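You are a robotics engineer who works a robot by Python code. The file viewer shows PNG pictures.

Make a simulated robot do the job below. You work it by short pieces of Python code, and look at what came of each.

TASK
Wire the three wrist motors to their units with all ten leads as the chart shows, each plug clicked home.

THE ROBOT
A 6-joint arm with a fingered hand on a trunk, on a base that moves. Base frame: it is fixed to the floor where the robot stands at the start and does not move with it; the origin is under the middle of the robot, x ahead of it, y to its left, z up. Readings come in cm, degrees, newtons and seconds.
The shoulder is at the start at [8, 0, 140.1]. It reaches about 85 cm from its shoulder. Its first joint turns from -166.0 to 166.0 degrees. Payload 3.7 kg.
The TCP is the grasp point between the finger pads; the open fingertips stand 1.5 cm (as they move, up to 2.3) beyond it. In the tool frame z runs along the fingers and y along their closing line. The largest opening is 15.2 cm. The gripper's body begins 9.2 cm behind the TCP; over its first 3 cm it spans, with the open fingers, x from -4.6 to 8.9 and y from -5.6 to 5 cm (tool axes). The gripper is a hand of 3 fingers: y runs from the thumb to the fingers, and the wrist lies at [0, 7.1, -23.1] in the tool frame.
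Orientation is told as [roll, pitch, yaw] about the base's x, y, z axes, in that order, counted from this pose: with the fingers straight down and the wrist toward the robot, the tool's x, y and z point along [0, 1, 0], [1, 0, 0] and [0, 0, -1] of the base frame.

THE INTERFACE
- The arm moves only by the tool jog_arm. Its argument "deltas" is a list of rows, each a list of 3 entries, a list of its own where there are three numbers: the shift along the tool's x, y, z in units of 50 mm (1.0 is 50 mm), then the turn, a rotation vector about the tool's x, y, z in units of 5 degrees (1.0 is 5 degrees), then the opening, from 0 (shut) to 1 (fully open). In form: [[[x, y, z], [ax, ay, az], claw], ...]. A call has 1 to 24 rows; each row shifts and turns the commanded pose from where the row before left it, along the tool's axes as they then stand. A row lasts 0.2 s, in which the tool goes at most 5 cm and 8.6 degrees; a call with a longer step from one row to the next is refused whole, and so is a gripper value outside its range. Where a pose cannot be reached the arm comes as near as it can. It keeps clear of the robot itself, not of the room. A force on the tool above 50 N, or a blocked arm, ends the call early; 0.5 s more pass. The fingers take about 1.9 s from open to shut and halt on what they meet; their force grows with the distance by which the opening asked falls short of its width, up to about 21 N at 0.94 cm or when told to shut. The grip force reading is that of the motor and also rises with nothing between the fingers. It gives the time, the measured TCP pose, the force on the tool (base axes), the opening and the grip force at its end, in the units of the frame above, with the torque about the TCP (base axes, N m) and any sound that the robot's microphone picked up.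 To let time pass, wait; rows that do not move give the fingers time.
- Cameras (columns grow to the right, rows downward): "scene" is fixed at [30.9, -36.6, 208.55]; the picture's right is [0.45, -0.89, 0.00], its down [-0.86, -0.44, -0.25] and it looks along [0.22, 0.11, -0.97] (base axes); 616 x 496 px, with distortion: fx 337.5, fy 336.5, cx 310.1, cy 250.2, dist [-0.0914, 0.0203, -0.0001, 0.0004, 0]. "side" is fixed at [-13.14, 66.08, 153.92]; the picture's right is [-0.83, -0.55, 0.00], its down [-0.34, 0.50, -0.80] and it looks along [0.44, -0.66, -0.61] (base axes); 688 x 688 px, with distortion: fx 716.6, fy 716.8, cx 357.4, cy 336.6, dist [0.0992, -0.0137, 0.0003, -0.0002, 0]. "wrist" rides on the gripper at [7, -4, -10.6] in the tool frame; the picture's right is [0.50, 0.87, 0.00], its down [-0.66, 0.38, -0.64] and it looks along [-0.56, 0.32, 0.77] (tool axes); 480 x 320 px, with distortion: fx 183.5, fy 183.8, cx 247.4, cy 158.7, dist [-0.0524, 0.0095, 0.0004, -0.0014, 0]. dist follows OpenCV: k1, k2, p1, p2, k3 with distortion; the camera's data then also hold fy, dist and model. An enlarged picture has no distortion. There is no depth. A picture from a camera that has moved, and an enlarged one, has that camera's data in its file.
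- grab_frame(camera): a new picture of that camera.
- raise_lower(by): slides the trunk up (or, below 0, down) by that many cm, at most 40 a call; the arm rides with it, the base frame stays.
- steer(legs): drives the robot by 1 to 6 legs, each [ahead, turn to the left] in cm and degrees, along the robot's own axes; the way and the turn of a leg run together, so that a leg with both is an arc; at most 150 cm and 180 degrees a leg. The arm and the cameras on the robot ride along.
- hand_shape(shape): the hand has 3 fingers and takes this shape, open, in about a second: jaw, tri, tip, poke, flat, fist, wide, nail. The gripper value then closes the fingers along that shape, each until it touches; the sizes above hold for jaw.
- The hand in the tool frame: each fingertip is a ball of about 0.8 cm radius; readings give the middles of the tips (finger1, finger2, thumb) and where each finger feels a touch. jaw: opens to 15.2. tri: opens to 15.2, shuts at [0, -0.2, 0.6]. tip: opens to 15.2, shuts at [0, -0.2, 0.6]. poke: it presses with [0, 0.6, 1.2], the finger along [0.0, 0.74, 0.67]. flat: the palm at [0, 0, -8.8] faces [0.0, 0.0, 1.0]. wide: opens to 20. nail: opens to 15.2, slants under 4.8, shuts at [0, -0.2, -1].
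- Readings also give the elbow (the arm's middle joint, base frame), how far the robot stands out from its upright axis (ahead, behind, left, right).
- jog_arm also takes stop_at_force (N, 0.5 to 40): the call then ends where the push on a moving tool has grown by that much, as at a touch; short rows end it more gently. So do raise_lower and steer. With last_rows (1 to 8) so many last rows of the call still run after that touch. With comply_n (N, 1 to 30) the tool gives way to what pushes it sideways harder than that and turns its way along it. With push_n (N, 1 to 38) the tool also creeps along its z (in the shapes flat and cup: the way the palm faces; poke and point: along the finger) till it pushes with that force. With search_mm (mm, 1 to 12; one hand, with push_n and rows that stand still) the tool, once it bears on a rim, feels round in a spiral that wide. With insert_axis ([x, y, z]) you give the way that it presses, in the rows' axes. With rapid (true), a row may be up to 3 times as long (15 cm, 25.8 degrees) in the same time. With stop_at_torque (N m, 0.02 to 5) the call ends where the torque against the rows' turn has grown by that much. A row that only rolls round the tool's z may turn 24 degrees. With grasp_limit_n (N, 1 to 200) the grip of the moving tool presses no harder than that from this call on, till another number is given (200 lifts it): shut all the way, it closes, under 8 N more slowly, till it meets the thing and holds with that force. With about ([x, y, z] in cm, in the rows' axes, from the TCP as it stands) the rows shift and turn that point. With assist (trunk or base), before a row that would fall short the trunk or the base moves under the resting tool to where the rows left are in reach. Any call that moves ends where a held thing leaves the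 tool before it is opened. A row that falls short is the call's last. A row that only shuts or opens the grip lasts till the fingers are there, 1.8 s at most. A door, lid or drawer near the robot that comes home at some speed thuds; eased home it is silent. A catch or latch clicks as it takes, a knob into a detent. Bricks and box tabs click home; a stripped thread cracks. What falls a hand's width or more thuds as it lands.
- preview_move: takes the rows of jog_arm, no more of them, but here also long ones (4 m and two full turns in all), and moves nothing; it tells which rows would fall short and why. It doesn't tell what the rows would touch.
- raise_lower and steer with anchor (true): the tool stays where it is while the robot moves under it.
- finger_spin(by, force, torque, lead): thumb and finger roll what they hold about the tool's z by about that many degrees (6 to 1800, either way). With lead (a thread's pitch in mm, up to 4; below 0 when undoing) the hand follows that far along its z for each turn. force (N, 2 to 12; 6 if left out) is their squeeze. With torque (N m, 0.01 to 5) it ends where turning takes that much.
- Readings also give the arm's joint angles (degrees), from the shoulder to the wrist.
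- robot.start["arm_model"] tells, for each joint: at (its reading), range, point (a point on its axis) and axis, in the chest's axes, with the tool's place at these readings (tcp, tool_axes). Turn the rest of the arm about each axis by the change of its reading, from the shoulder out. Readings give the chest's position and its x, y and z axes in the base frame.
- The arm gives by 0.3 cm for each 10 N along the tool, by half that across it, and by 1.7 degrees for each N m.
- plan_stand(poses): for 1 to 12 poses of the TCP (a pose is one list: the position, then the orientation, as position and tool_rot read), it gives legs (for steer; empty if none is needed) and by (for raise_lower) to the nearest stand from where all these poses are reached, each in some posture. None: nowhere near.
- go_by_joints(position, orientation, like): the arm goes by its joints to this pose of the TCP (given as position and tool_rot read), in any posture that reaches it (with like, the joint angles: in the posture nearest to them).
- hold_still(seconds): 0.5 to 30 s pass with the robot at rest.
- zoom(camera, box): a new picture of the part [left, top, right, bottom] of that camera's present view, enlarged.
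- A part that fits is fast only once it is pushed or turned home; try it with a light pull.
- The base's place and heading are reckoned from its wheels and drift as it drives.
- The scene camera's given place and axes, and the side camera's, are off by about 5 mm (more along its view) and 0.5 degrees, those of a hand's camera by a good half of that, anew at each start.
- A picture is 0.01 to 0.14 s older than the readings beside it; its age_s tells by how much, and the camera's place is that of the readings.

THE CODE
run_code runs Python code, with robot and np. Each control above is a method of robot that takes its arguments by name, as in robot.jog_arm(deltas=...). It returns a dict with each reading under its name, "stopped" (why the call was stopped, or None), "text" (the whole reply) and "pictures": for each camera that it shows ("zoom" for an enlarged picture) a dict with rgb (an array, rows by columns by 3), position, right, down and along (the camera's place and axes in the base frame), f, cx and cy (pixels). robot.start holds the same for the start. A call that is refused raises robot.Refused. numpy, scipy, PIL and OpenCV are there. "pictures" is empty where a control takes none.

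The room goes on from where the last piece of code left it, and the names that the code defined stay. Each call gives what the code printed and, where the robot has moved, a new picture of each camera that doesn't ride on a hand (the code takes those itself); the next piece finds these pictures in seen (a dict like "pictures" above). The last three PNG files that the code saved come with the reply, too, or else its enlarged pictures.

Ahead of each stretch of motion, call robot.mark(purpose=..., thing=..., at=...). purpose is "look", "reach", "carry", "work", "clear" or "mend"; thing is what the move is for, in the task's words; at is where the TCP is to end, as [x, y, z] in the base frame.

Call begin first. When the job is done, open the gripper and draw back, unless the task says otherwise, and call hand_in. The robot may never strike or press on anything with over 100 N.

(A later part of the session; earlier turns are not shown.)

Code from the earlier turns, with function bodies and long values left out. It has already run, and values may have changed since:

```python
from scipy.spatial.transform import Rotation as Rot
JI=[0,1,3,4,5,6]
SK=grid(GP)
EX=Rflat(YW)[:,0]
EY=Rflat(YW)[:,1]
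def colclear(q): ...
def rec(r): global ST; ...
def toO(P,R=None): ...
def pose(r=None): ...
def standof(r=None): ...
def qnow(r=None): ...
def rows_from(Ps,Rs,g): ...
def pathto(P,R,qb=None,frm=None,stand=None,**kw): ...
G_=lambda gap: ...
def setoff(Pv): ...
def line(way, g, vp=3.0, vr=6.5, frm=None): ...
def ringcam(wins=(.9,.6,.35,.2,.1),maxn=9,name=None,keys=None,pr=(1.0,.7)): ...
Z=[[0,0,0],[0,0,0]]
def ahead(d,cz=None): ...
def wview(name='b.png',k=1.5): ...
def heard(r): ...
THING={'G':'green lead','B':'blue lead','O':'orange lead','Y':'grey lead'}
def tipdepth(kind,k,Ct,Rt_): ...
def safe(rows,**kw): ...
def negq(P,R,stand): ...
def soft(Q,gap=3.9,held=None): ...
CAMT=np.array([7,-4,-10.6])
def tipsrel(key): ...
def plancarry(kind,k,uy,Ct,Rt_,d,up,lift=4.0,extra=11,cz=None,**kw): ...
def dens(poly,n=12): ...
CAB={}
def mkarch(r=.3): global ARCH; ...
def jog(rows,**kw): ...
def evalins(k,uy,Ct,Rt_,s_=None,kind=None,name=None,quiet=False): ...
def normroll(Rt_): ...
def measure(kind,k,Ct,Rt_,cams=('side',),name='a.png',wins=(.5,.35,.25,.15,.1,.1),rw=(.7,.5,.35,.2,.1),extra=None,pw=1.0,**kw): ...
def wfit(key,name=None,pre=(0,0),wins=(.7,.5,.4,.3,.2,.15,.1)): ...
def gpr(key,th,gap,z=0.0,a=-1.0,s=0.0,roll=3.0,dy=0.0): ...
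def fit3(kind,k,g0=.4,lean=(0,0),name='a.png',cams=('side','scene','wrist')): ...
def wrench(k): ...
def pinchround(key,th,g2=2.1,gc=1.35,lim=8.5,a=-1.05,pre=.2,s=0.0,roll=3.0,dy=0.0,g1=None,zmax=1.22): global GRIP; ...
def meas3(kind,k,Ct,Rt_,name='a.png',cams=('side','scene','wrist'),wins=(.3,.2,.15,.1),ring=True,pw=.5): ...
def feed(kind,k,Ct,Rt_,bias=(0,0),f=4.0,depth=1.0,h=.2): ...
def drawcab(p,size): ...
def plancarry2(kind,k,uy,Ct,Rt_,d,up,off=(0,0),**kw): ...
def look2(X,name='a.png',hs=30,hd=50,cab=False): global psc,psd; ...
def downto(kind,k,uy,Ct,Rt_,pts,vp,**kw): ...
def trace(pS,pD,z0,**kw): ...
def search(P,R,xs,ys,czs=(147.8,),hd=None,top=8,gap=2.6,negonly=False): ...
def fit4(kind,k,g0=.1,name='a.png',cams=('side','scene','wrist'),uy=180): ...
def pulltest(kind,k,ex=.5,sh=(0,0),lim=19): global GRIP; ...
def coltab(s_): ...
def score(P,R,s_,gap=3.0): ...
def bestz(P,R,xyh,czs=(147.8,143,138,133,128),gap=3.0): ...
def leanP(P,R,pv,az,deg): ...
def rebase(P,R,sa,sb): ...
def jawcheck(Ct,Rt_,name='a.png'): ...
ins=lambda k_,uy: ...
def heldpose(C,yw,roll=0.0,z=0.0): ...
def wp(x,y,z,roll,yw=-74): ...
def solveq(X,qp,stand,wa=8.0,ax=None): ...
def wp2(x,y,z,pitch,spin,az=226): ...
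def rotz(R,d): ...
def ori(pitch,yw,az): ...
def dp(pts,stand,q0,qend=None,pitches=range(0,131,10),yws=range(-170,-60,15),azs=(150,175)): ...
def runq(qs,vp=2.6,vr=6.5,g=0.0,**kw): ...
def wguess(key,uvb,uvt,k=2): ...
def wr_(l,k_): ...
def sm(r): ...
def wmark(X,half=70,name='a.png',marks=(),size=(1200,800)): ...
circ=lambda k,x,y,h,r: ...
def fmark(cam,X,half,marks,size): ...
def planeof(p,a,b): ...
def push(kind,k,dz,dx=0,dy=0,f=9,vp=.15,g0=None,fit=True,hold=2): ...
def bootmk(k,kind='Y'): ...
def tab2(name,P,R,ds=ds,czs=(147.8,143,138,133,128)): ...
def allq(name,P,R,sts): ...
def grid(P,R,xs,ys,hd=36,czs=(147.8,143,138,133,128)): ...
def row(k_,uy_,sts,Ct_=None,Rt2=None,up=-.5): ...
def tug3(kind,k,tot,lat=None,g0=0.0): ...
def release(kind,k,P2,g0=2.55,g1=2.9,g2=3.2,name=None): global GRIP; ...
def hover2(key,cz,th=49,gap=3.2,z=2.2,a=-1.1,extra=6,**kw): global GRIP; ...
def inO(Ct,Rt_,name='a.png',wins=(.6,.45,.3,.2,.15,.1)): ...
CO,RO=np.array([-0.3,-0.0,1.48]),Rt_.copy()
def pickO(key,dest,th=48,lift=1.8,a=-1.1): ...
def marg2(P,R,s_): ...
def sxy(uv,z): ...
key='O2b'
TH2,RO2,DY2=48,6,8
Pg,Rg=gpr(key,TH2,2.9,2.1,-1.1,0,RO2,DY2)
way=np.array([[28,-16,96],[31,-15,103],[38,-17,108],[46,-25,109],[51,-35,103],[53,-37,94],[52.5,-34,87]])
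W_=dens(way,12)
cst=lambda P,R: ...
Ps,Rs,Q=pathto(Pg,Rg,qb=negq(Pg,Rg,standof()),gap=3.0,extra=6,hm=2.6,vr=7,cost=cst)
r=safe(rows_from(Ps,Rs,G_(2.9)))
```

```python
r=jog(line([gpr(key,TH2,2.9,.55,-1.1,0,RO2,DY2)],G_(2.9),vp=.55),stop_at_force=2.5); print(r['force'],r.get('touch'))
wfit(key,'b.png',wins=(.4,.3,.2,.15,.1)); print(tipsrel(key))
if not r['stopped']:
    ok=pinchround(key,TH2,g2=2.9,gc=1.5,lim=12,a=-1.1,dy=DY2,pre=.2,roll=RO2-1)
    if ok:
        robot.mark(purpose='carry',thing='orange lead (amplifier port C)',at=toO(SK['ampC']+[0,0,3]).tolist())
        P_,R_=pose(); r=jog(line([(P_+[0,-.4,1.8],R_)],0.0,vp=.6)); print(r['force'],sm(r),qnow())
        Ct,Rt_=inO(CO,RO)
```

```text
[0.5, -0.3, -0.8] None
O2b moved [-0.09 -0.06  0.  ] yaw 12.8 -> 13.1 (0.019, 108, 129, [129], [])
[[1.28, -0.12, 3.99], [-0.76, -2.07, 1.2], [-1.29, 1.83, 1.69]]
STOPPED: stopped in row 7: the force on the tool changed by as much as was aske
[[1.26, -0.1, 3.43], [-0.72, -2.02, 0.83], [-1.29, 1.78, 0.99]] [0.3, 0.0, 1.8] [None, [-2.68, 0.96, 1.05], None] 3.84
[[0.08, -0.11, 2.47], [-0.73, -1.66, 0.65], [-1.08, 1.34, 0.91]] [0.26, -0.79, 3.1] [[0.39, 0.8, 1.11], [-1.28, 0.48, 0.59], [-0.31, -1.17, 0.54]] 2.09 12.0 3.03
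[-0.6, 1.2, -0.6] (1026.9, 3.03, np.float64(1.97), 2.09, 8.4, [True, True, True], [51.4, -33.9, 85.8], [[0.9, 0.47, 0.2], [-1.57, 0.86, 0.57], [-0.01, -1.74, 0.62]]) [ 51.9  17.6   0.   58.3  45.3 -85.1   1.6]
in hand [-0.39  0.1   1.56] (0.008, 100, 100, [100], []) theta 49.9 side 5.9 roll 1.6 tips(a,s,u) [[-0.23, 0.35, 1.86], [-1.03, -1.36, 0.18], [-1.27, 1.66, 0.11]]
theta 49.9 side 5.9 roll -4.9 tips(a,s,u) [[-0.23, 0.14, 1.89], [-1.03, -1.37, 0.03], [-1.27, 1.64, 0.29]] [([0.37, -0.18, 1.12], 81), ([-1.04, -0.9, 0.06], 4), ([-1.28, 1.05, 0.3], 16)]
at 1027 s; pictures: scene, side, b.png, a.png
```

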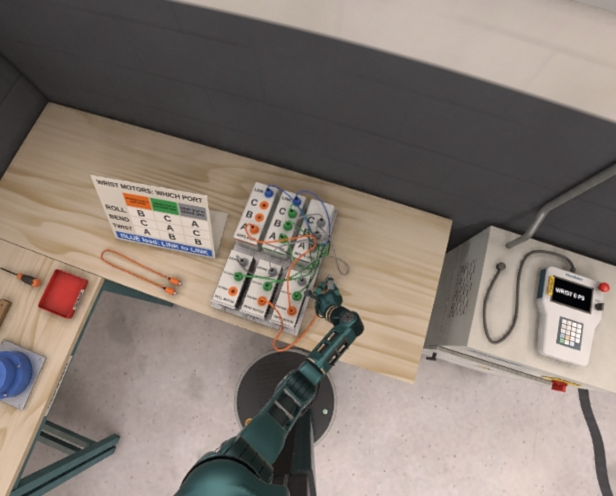

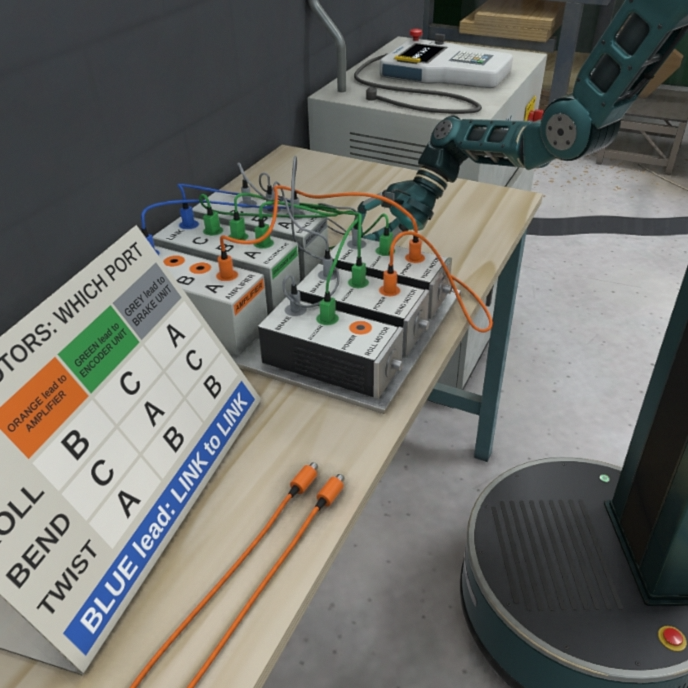

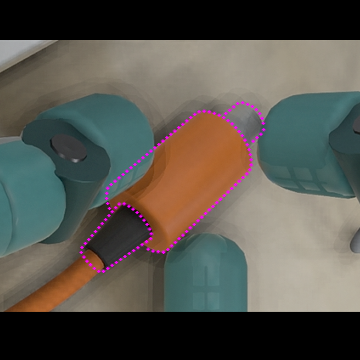

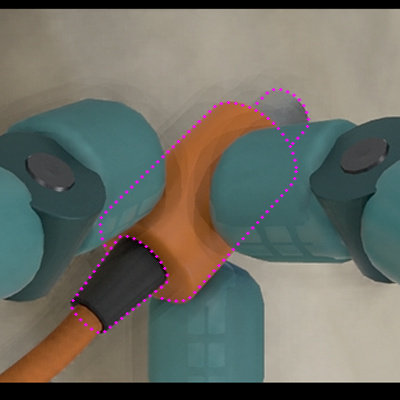

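```python
k='ampC'; uy=203; DZ=standof()[3]-133.5
Cq=Ct.copy(); Rq=normroll(Rot.from_rotvec(np.radians(-3.5)*np.cross([0,0,1],[.866,.5,0])).as_matrix()@Rt_)
for uy_ in (195,203,210): evalins(k,uy_,Cq,Rq,s_=ahead(0,133.5))
way=np.array([[51.4,-34,86],[50.5,-36.5,91],[48,-37.5,103],[48,-32,116],[54,-18,122],[64,-4,117]]); W_=dens(way,12)
cst=lambda P,R:.7*np.linalg.norm(P[:,None]-W_[None],axis=2).min(1)
O2c=CAB.pop('O2'); mkarch()
PAD=2.5; pre,rows,Ps,Rs,Q=plancarry('O',k,uy,Cq,Rq,0,5+DZ,lift=0,extra=8,vp=2.6,vr=6,cost=cst); PAD=2
print([round(colclear(q),1) for q in Q[::2]]); print(np.c_[[(R@Rt_)[:,0] for R in Rs[::3]],Rs[::3,2,2]].round(2))
```

```text
ampC 195  11/ 10/ 6 hard {'units': (0.8, 0), 'ampA': (0.7, 3)} soft {} cam [ 57.9 -10.7 103.5]
ampC 203  27/ 11/ 5 hard {'units': (0.8, 0)} soft {} cam [ 59.4 -11.8 103.5]
ampC 210  35/ 11/ 5 hard {'units': (0.8, 0)} soft {} cam [ 60.8 -12.6 103.5]
rows 39 len 72 arm clr 14.9 hand clr 1.2 margin 12.7 zmax 122 q [ 52.  18.   0.  58.  45. -85.   1.] [ -2.  50.   0.  55. -55. -63. -92.]
[[  0  52 -34  86  45 -30  97  52  18  58  45 -85   1  11   0  11   0]
 [  2  52 -35  87  43 -31  97  54  16  64  42 -88  -5  13   1  13   1]
 [  4  51 -37  89  41 -33  97  56  13  73  36 -91 -13  14   3  14   3]
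 [  6  51 -37  91  40 -33  97  55   9  82  29 -91 -18  14   3  14   3]
 [  8  50 -38  92  39 -34  97  53   6  91  22 -89 -21  13   2  13   2]
 [ 10  50 -38  94  37 -34  97  50   2  99  14 -87 -23  13   2  13   2]
 [ 12  49 -38  97  37 -34  98  46  -2 107   5 -83 -24  13   3  13   3]
 [ 14  49 -38 100  36 -34  99  42  -6 115  -4 -80 -24  13   3  13   3]
 [ 16  48 -37 104  35 -34 101  37  -9 122 -14 -77 -25  14   4  14   4]
 [ 18  48 -36 108  35 -35 103  31 -11 127 -24 -76 -27  15   5  15   5]
 [ 20  48 -34 112  36 -34 106  25 -11 132 -33 -75 -30  17   6  17   6]
 [ 22  48 -31 116  37 -33 110  19  -8 134 -40 -74 -36  18   7  18   7]
 [ 24  50 -27 119  39 -31 113  13  -3 134 -46 -74 -42  19   9  19   9]
 [ 26  52 -23 121  41 -29 115   8   3 130 -51 -75 -50  19  11  19  11]
 [ 28  54 -18 122  44 -26 117   4  10 124 -54 -75 -58  18  13  18  13]
 [ 30  56 -14 122  47 -23 119   1  18 115 -56 -74 -67  17  13  17  13]
 [ 32  59 -10 121  50 -20 120  -1  26 103 -57 -73 -74  15  12  15  12]
 [ 34  62  -7 119  53 -17 121  -2  33  90 -57 -71 -81  15  11  15  11]
 [ 36  64  -4 116  56 -14 121  -2  41  75 -57 -68 -87  16   9  16   9]
 [ 38  65  -2 114  59 -12 120  -2  49  58 -55 -63 -91  18   6  18   6]]
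[np.float64(14.9), np.float64(13.9), np.float64(12.7), np.float64(11.7), np.float64(10.7), np.float64(9.4), np.float64(8.0), np.float64(6.5), np.float64(5.0), np.float64(4.0), np.float64(4.0), np.float64(5.3), np.float64(8.1), np.float64(11.8), np.float64(16.1), np.float64(20.4), np.float64(24.6), np.float64(28.3), np.float64(31.6), np.float64(34.5)]
[[ 0.96  0.27 -0.04 -0.67]
 [ 0.91  0.42  0.05 -0.61]
 [ 0.82  0.56  0.08 -0.57]
 [ 0.76  0.65  0.04 -0.53]
 [ 0.72  0.69 -0.03 -0.47]
 [ 0.69  0.71 -0.11 -0.37]
 [ 0.66  0.73 -0.2  -0.26]
 [ 0.61  0.74 -0.3  -0.16]
 [ 0.54  0.73 -0.41 -0.13]
 [ 0.47  0.68 -0.57 -0.18]
 [ 0.37  0.55 -0.74 -0.32]
 [ 0.24  0.36 -0.9  -0.51]
 [ 0.07  0.14 -0.99 -0.68]
 [-0.05 -0.03 -1.   -0.8 ]]
at 1027 s; pictures: none, as the robot has not moved
```

```python
way=np.array([[51.4,-34,86],[50.5,-36.5,91],[49,-37.5,103],[50,-32,115],[56,-18,120],[64,-4,117]]); W_=dens(way,12)
cst=lambda P,R:np.r_[.6*np.linalg.norm(P[:,None]-W_[None],axis=2).min(1),25*np.maximum(R[:,2,2]+.62,0)]
uy=205
PAD=2.5; pre,rows,Ps,Rs,Q=plancarry('O',k,uy,Cq,Rq,0,5+DZ,lift=0,extra=8,vp=2.6,vr=6,cost=cst); PAD=2
print([round(colclear(q),1) for q in Q[::2]]); print(np.c_[[(R@Rt_)[:,0] for R in Rs[::3]],Rs[::3,2,2]].round(2))
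```

```text
rows 37 len 68 arm clr 14.9 hand clr 1.2 margin 6.7 zmax 120 q [ 52.  18.   0.  58.  45. -85.   1.] [ -2.  49.   0.  57. -53. -61. -95.]
[[   0   52  -34   86   45  -30   97   52   18   58   45  -85    1   11    0   11    0]
 [   2   52  -35   87   44  -31   97   54   16   64   40  -90   -4   12    1   12    1]
 [   4   51  -36   89   42  -33   98   55   15   73   33  -96  -10   14    3   14    3]
 [   6   50  -37   91   40  -33   99   53   13   82   26 -100  -15   14    3   14    3]
 [   8   50  -38   94   39  -34  100   51   11   91   18 -103  -20   14    3   14    3]
 [  10   50  -38   96   38  -34  101   48    9  100    9 -105  -24   15    3   15    3]
 [  12   49  -38   99   37  -35  103   45    8  108    0 -107  -30   15    4   15    4]
 [  14   49  -38  102   36  -35  104   40    7  115   -9 -108  -35   16    5   16    5]
 [  16   49  -37  105   36  -36  106   35    7  121  -19 -108  -42   16    6   16    6]
 [  18   49  -36  108   36  -36  108   30    7  125  -29 -108  -49   17    7   17    7]
 [  20   50  -34  111   36  -35  111   23   10  127  -39 -108  -58   17    9   17    9]
 [  22   51  -31  115   38  -33  115   16   15  127  -49 -108  -67   17   10   17   10]
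 [  24   52  -27  118   39  -30  118    9   20  123  -56 -108  -73   15   10   15   10]
 [  26   54  -22  119   42  -27  120    4   26  115  -61 -105  -77   15   11   15   11]
 [  28   56  -18  120   44  -23  122    0   31  106  -63 -100  -81   15   12   15   12]
 [  30   59  -13  119   48  -20  123   -2   36   95  -62  -93  -84   15   11   15   11]
 [  32   61   -9  118   52  -17  123   -3   40   84  -60  -85  -87   16   10   16   10]
 [  34   63   -5  117   56  -14  122   -3   45   72  -57  -75  -91   17   10   17   10]
 [  36   65   -2  114   59  -12  121   -2   49   60  -54  -63  -94   18    6   18    6]]
[np.float64(14.9), np.float64(14.2), np.float64(13.5), np.float64(13.1), np.float64(12.8), np.float64(12.5), np.float64(12.3), np.float64(12.3), np.float64(12.5), np.float64(13.2), np.float64(14.9), np.float64(18.0), np.float64(21.5), np.float64(24.5), np.float64(27.1), np.float64(29.3), np.float64(31.3), np.float64(32.9), np.float64(34.4)]
[[ 0.96  0.27 -0.04 -0.67]
 [ 0.9   0.44 -0.   -0.65]
 [ 0.8   0.6  -0.03 -0.66]
 [ 0.7   0.71 -0.12 -0.67]
 [ 0.61  0.76 -0.24 -0.67]
 [ 0.53  0.76 -0.39 -0.65]
 [ 0.46  0.71 -0.54 -0.63]
 [ 0.38  0.61 -0.69 -0.61]
 [ 0.31  0.51 -0.8  -0.61]
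 [ 0.23  0.4  -0.89 -0.63]
 [ 0.12  0.27 -0.96 -0.68]
 [ 0.02  0.11 -0.99 -0.74]
 [-0.05 -0.02 -1.   -0.79]]
at 1027 s; pictures: none, as the robot has not moved
```

```python
GRIP=G_(1.25)
r=safe(rows[:23],grasp_limit_n=14); print(sm(r),r['force'])
look2(np.array([38,-28,100]),'b.png',hs=75,hd=130)
```

```text
(1032.1, 3.1, np.float64(2.0), 2.08, 6.5, [False, True, True], [50.7, -28.8, 116.3], [[0.9, 0.47, 0.2], [-1.57, 0.86, 0.57], [-0.02, -1.82, 0.61]]) [-0.2, 0.6, -0.2]
at 1032 s; pictures: scene, side, b.png
```

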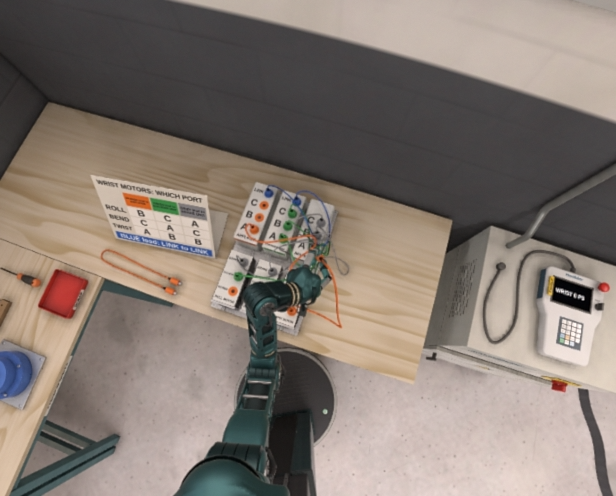

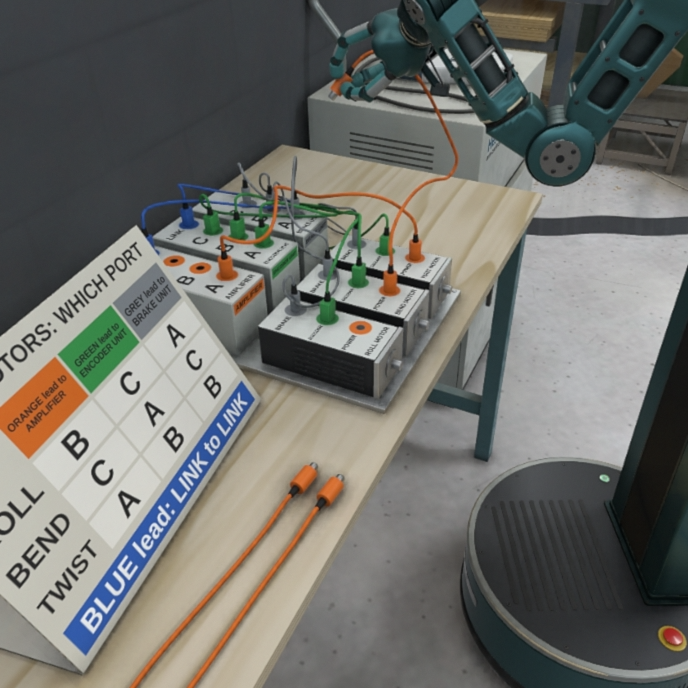

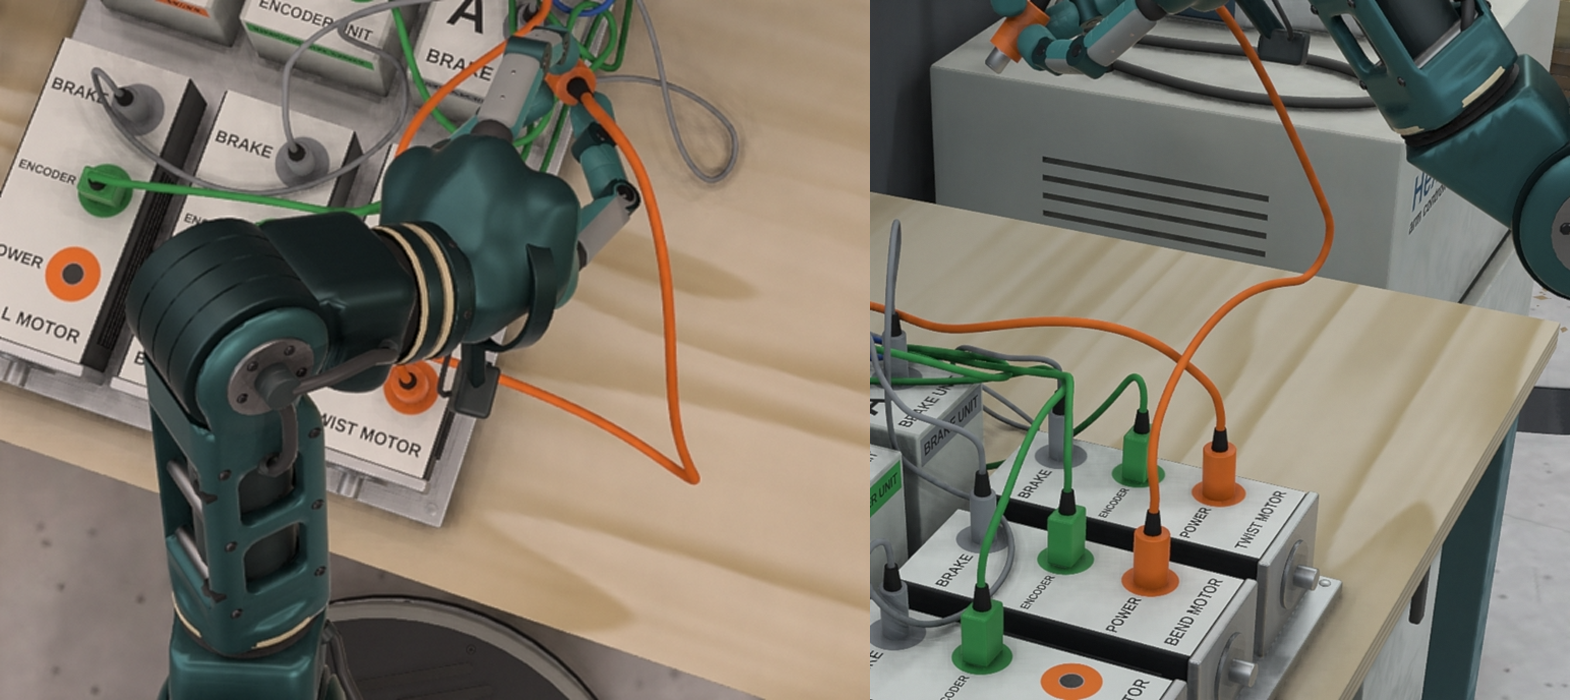

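```python
r=safe(rows[23:]); print(sm(r),r['force'])
Ct,Rt_=inO(Cq,Rq,'c.png')
Pv,Rv,pc=ringcam(); setoff(Pv); print(tipdepth('O',k,Ct,Rt_))
look2(np.array([52,-12,105]),'b.png',hs=75,hd=130)
```

```text
(1035.4, 3.08, np.float64(1.98), 1.89, 9.8, [True, True, True], [64.8, -1.5, 113.3], [[0.65, 0.31, 0.11], [-1.58, 0.93, 0.56], [0.03, -1.69, 0.59]]) [-0.4, 0.6, -0.5]
in hand [-0.52  0.01  1.72] (0.011, 96, 101, [101], []) theta 57.6 side 5.8 roll -5.2 tips(a,s,u) [[-0.76, 0.08, 1.86], [-1.08, -1.46, 0.11], [-1.32, 1.59, 0.44]]
theta 57.6 side 5.8 roll -3.7 tips(a,s,u) [[-0.76, 0.13, 1.86], [-1.08, -1.46, 0.15], [-1.32, 1.6, 0.4]] [([-0.29, -0.18, 1.01], 80), ([-1.09, -0.9, 0.17], 11), ([-1.38, 1.05, 0.37], 19)]
rings {'ampA': 55, 'ampB': 72, 'ampC': 72, 'ampL': 57} res 0.006 seen-read [ 0.07 -0.05  0.08] rot [-0.51 -0.45 -0.82]
[ 0.6  -0.04 16.27]
at 1036 s; pictures: scene, side, c.png, b.png
```

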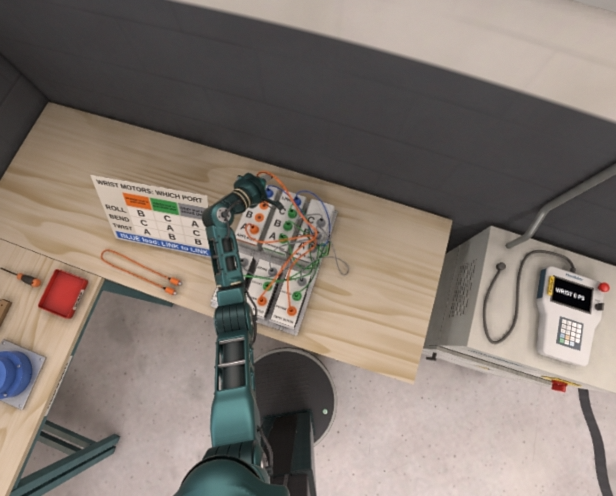

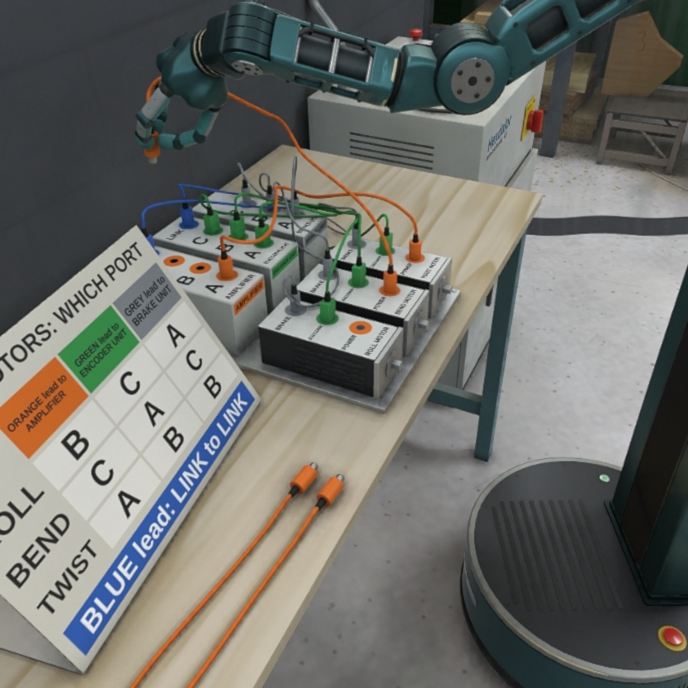

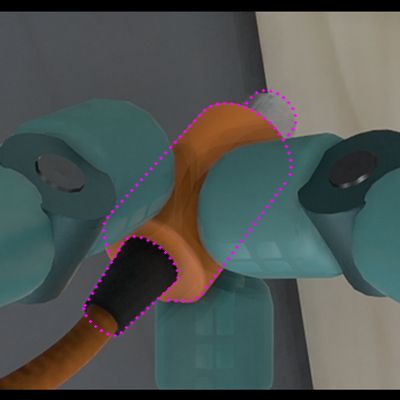

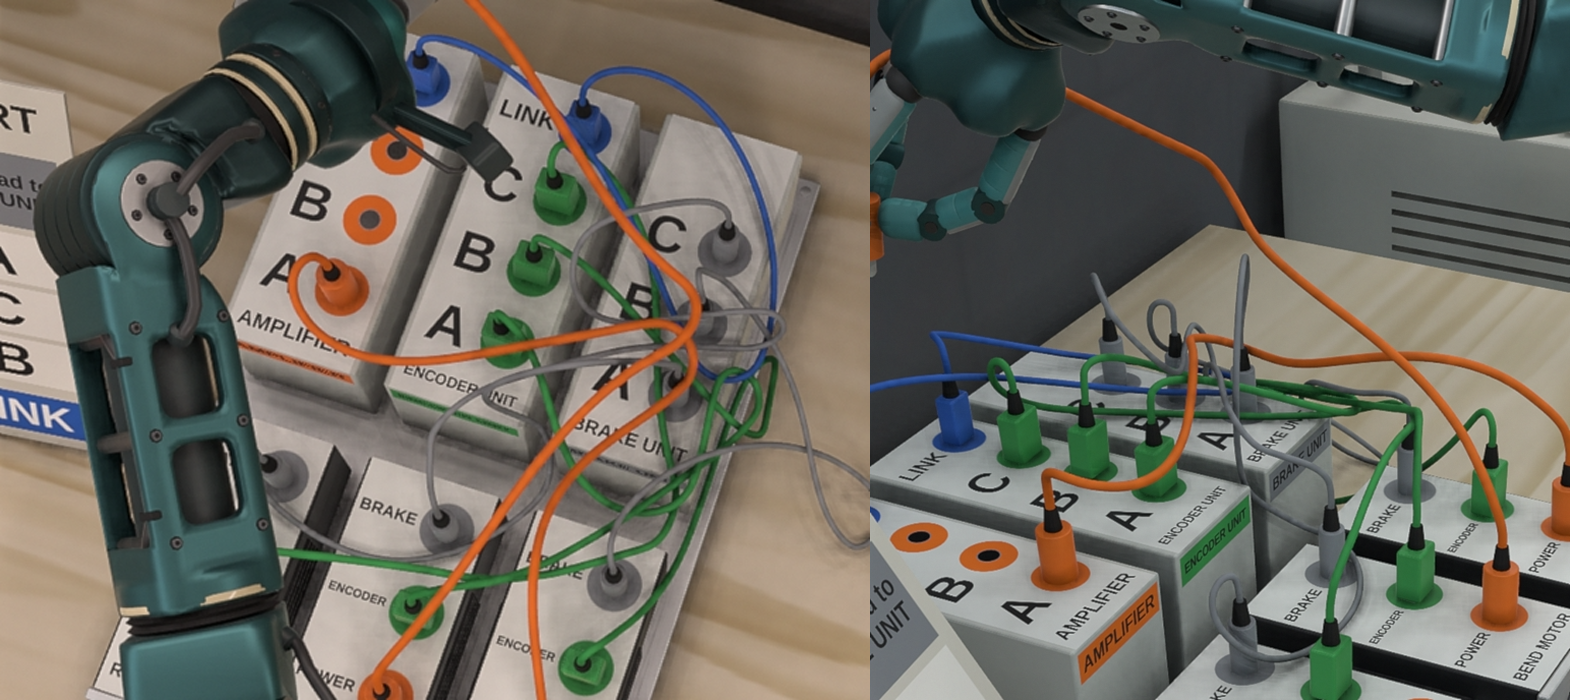

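```python
r=rec(robot.raise_lower(by=float(133.5-standof()[3]))); print(r['stopped'],r['force'],sm(r),standof())
Ct,Rt_=inO(Ct,Rt_,'c.png')
Ct,Rt_=measure('O',k,Ct,Rt_,pw=0)
C2,R2=fit4('B','ampL',name='c.png')
look2(np.array([62,-8,100]),'b.png',hs=50,hd=80)
```

```text
None [-0.6, -0.3, -0.6] (1037.5, 3.19, np.float64(1.91), 1.4, 3.2, [False, True, True], [64.7, -1.4, 102.1], [[0.79, 0.44, 0.48], [-1.69, 1.03, 0.66], [-0.04, -1.7, 0.64]]) (np.float64(-1.9871053992583643), np.float64(-40.756448241459196), 36.2430566794239, np.float64(133.59877779780098))
in hand [-0.49  0.06  1.78] (0.01, 91, 97, [97], []) theta 56.0 side 5.9 roll 0.9 tips(a,s,u) [[-0.38, 0.3, 1.79], [-1.08, -1.56, 0.19], [-1.39, 1.61, 0.2]]
theta 56.0 side 5.9 roll -3.9 tips(a,s,u) [[-0.38, 0.14, 1.81], [-1.08, -1.57, 0.05], [-1.39, 1.59, 0.34]] [None, ([-0.94, -0.92, 0.02], 2), ([-1.21, 0.95, 0.31], 18)]
rings {'ampA': 55, 'ampB': 72, 'ampC': 72, 'ampL': 56} res 0.004 seen-read [ 0.06 -0.26 -0.04] rot [-0.34 -0.34 -0.85]
(0.02, 178, 198, [99, 99], [[0.0, 0.0]])
tip-socket (rig) [ 0.53 -0.2   5.04] lean 4.0 1.7 u yaw 24.6
theta 57.4 side 6.7 roll -4.2 tips(a,s,u) [[-0.35, 0.1, 1.76], [-0.99, -1.61, -0.03], [-1.34, 1.55, 0.27]] 3.2
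rings {'ampA': 55, 'ampB': 72, 'ampC': 72, 'ampL': 56} res 0.004 seen-read [ 0.01 -0.   -0.  ] rot [-0.33 -0.3  -0.83]
foot [0.01 0.   0.22] lean [-0.  -2.2] yaw -179.6 (0.016, 168, 221, [61, 37, 123], [[0.07, -0.02], [0.12, 0.05]])
tips [[-6.24, -1.11, 8.1], [-5.4, 1.17, 8.87], [-4.34, -1.82, 9.19]]
at 1038 s; pictures: scene, side, a.png, c.png, b.png
```

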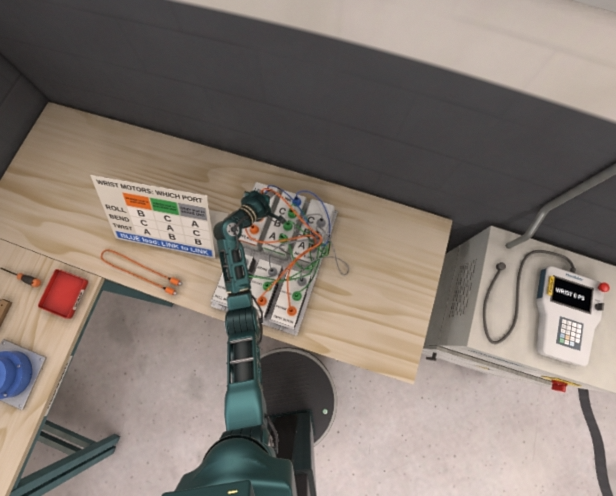

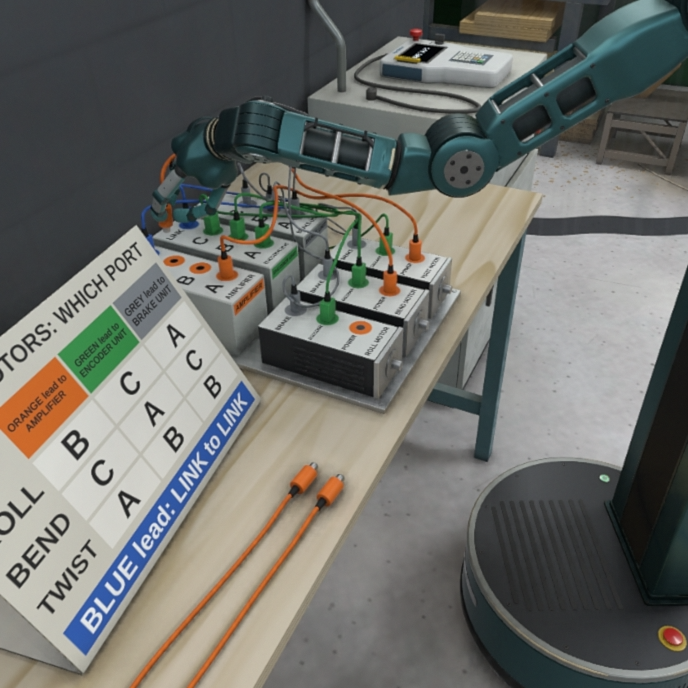

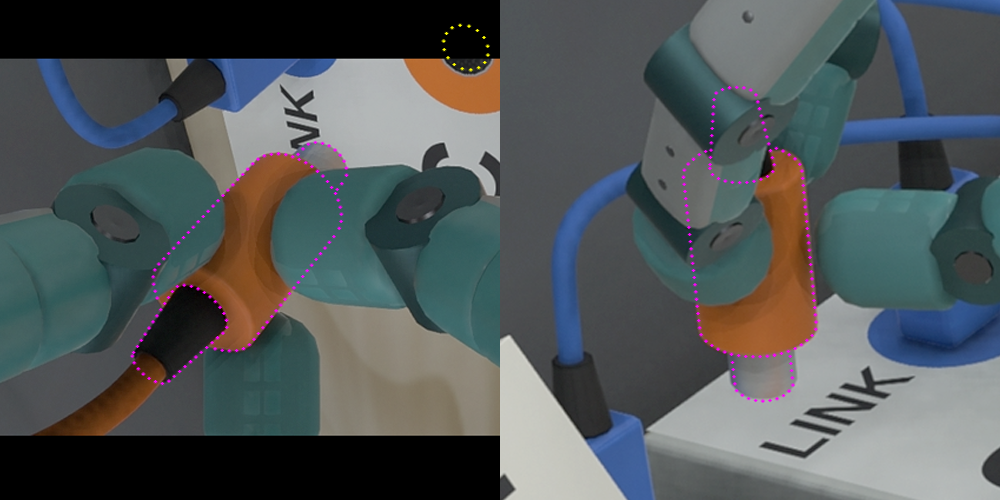

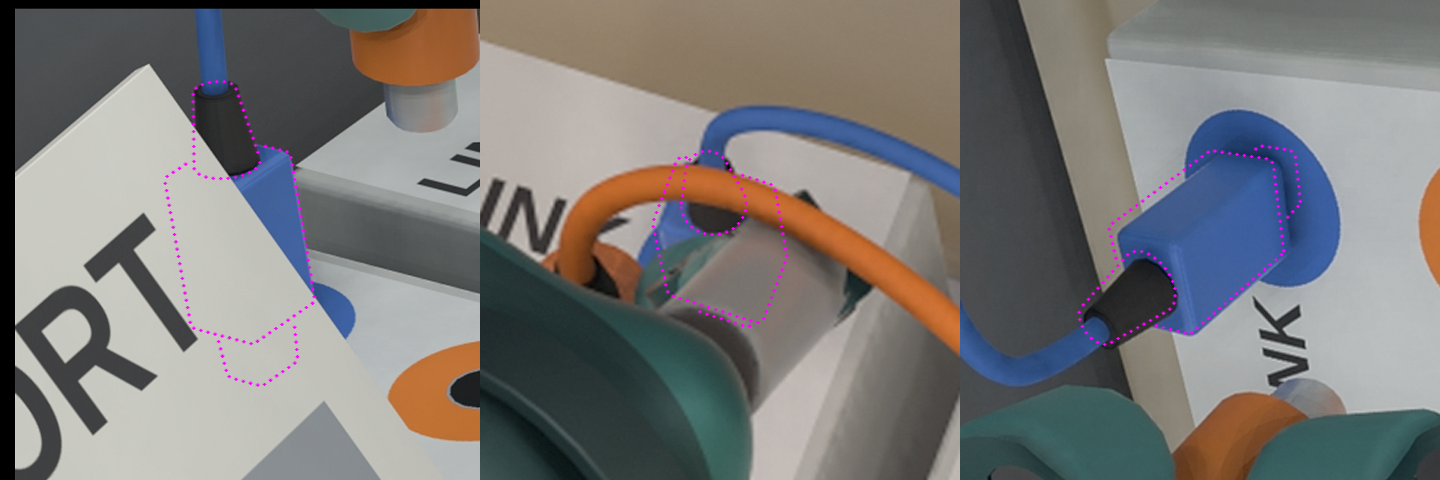

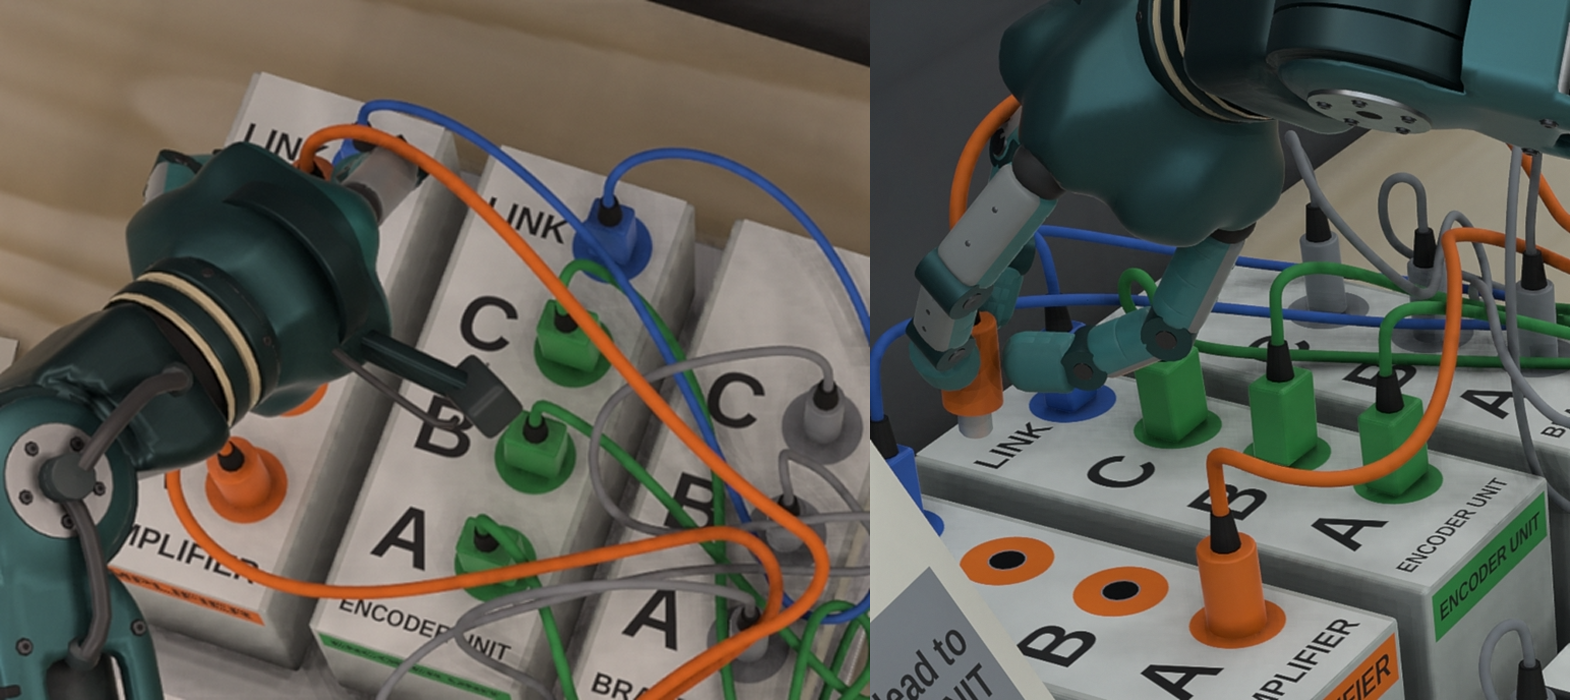

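```python
GRIP=G_(.9)
Cq=Ct.copy(); Rq=normroll(Rot.from_rotvec(np.radians(-1.5)*np.cross([0,0,1],[.866,.5,0])).as_matrix()@Rt_)
r=downto('O',k,uy,Cq,Rq,[(0,0,3.2),(0,0,1.5),(0,0,.55)],[.7,.7,.4],stop_at_force=3.5,grasp_limit_n=14); print(sm(r))
Ct,Rt_=meas3('O',k,Cq,Rq,wins=(.45,.3,.2,.15,.1))
```

```text
[0.7, 0.3, -0.7] 2.6 3.1 [None, [-1.39, 0.59, 0.85], [-0.38, -1.03, 0.71]] []
(1040.3, 3.1, np.float64(1.91), 1.17, 2.6, [False, True, True], [64.5, -1.1, 97.8], [[0.79, 0.44, 0.48], [-1.82, 1.01, 0.8], [-0.01, -1.5, 0.72]])
rings {'ampB': 44, 'ampA': 54, 'ampC': 40, 'ampL': 43} res 0.006 seen-read [ 0.01 -0.01 -0.06] rot [-0.05 -0.32 -0.62]
tip [ 0.   -0.08  0.48] lean [1.  1.5] (0.013, 163, 182, [89, 0, 93], [[-0.0, -0.0], [0.02, -0.01]])
theta 57.7 side 5.1 roll -3.2 tips(a,s,u) [[-0.42, 0.18, 1.81], [-1.05, -1.58, -0.13], [-1.22, 1.48, 0.35]]
at 1040 s; pictures: scene, side, a.png
```

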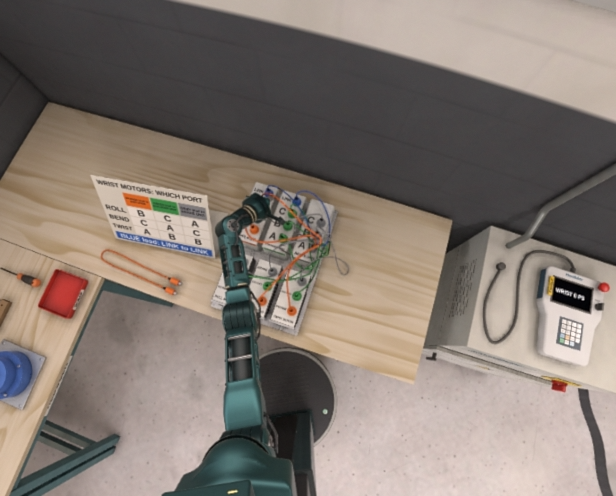

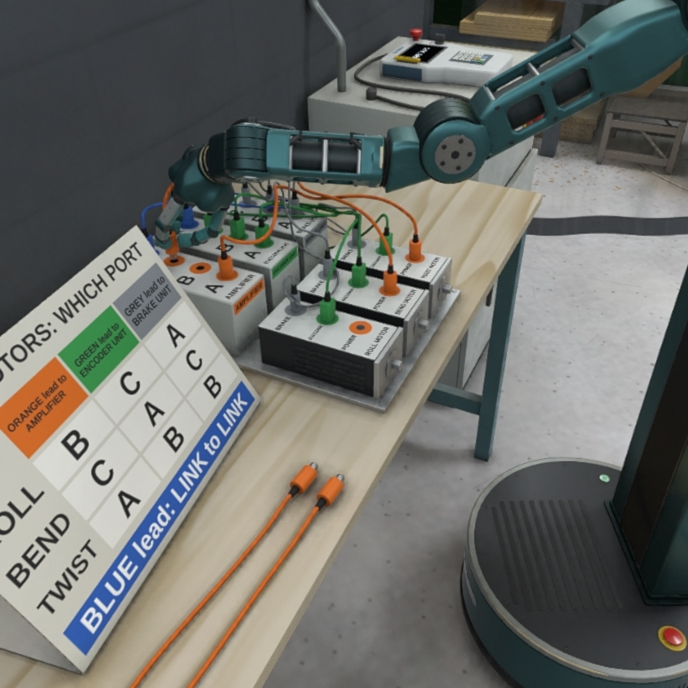

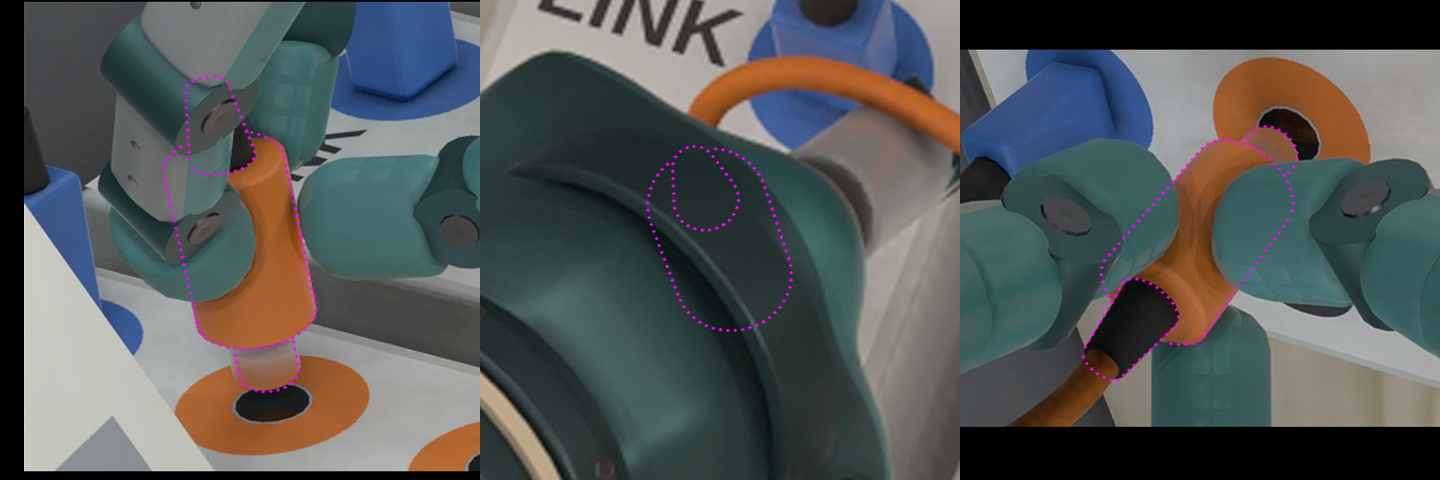

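```python
robot.mark(purpose='work',thing='orange lead (amplifier port C)',at=toO(pose()[0]-[0,0,1.7]).tolist())
e=feed('O',k,Ct,Rt_,bias=(0.03,0),f=3.5,depth=.65,h=.25); print(sm(ST))
C2,R2=fit3('O',k,max(.1,1.2+e[2]),(0,0),cams=('side','wrist'))
```

```text
rings {'ampB': 37, 'ampA': 54, 'ampC': 36, 'ampL': 37} res 0.004 seen-read [0.11 0.03 0.09] rot [-0.1  -0.31 -0.8 ]
fed [-0.13  0.06 -0.48] (array([ 0.3, -0.5,  3. ]), array([ 4.,  4., -1.])) 7.3 3.1 []
(1043.0, 3.1, np.float64(2.09), 1.2, 7.3, [True, True, True], [64.2, -1.1, 96.8], [[0.58, 0.41, 0.28], [-1.82, 1.01, 0.8], [-0.01, -1.5, 0.72]])
rings {'ampB': 37, 'ampA': 54, 'ampC': 37, 'ampL': 37} res 0.004 seen-read [-0. -0.  0.] rot [-0.11 -0.3  -0.79]
foot [-0.03  0.03  0.77] lean [-1.1  2.3] (0.015, 153, 170, [76, 94], [[0.01, -0.01]])
theta 59.2 side 3.5 roll -2.1 tips(a,s,u) [[-0.69, 0.1, 1.75], [-1.05, -1.58, -0.11], [-1.14, 1.48, 0.31]] [([-0.68, 0.22, 1.03], 78), ([-1.0, -1.04, 0.03], 2), ([-1.15, 1.03, 0.24], 13)]
at 1043 s; pictures: scene, side, a.png
```

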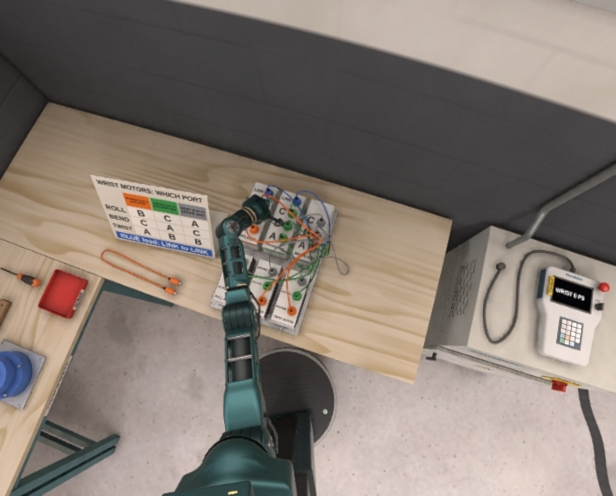

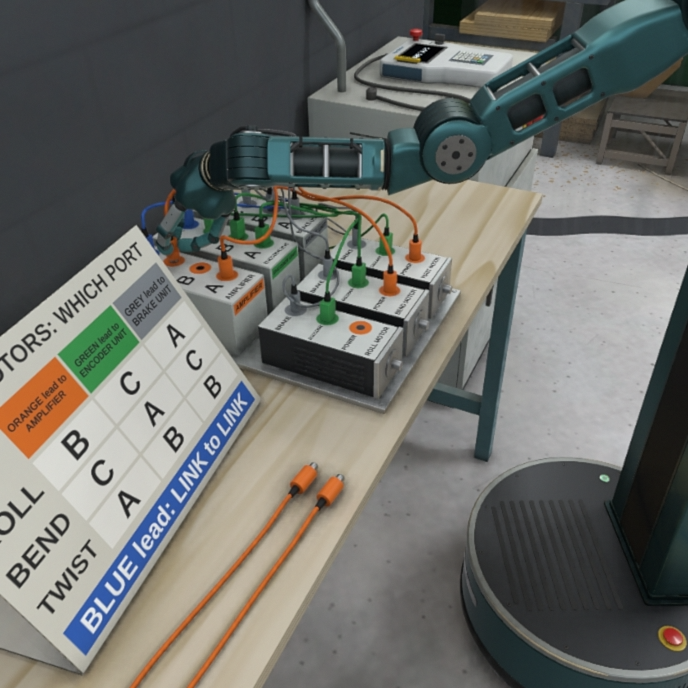

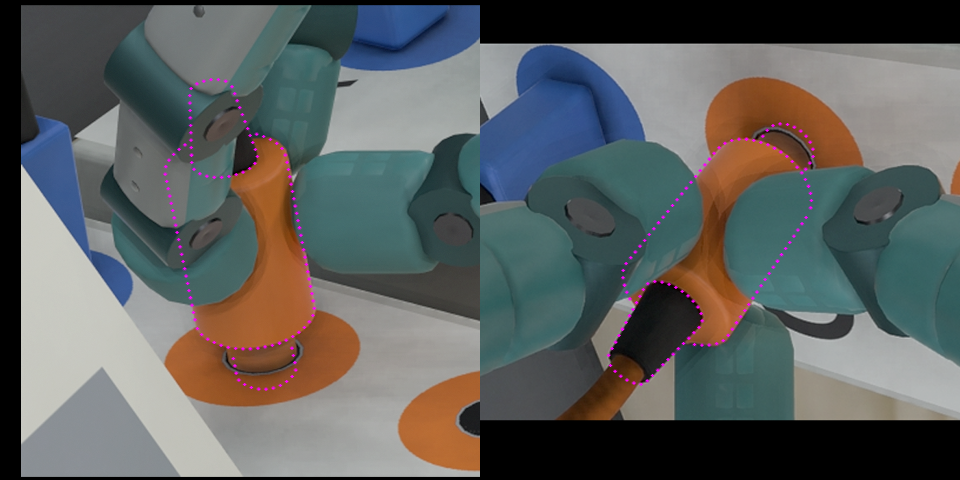

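```python
GRIP=G_(.3); r=jog([Z+[0.0]],grasp_limit_n=15); print(sm(r))
P_,R_=pose(); d=EX*.05-EY*.1
r=jog(line([(P_+d*.8-[0,0,.3],R_),(P_+d-[0,0,1.42],R_)],0.0,vp=.16)+[Z+[0.0]]*2,stop_at_force=14); print('push',wrench(k),heard(r),sm(r))
C2,R2=fit3('O',k,.0,(0,0),cams=('side','wrist'))
```

```text
(1043.4, 3.04, np.float64(2.0), 1.11, 15.3, [True, True, True], [64.2, -1.1, 96.8], [[0.5, 0.32, 0.18], [-1.69, 1.03, 0.79], [-0.01, -1.5, 0.72]])
push (array([-3.4, -2. ,  9.9]), array([ 7.,  2., -2.])) ['heard: snap'] (1046.0, 3.04, np.float64(2.02), 1.18, 15.5, [True, True, True], [64.3, -1.1, 95.8], [[0.5, 0.32, 0.18], [-1.69, 1.03, 0.79], [-0.01, -1.5, 0.72]])
rings {'ampB': 25, 'ampA': 54, 'ampC': 20, 'ampL': 33} res 0.004 seen-read [-0.04 -0.02  0.02] rot [-0.06 -0.26 -0.78]
foot [-0.01 -0.   -0.08] lean [-0.5  1.6] (0.015, 136, 147, [66, 81], [[0.01, -0.01]])
theta 58.6 side 4.6 roll -2.8 tips(a,s,u) [[-0.74, 0.11, 1.73], [-0.88, -1.54, 0.02], [-1.09, 1.48, 0.36]] [([-0.18, 0.26, 1.04], 76), ([-0.86, -1.03, 0.09], 5), ([-1.08, 0.98, 0.25], 14)]
at 1046 s; pictures: scene, side, a.png
```

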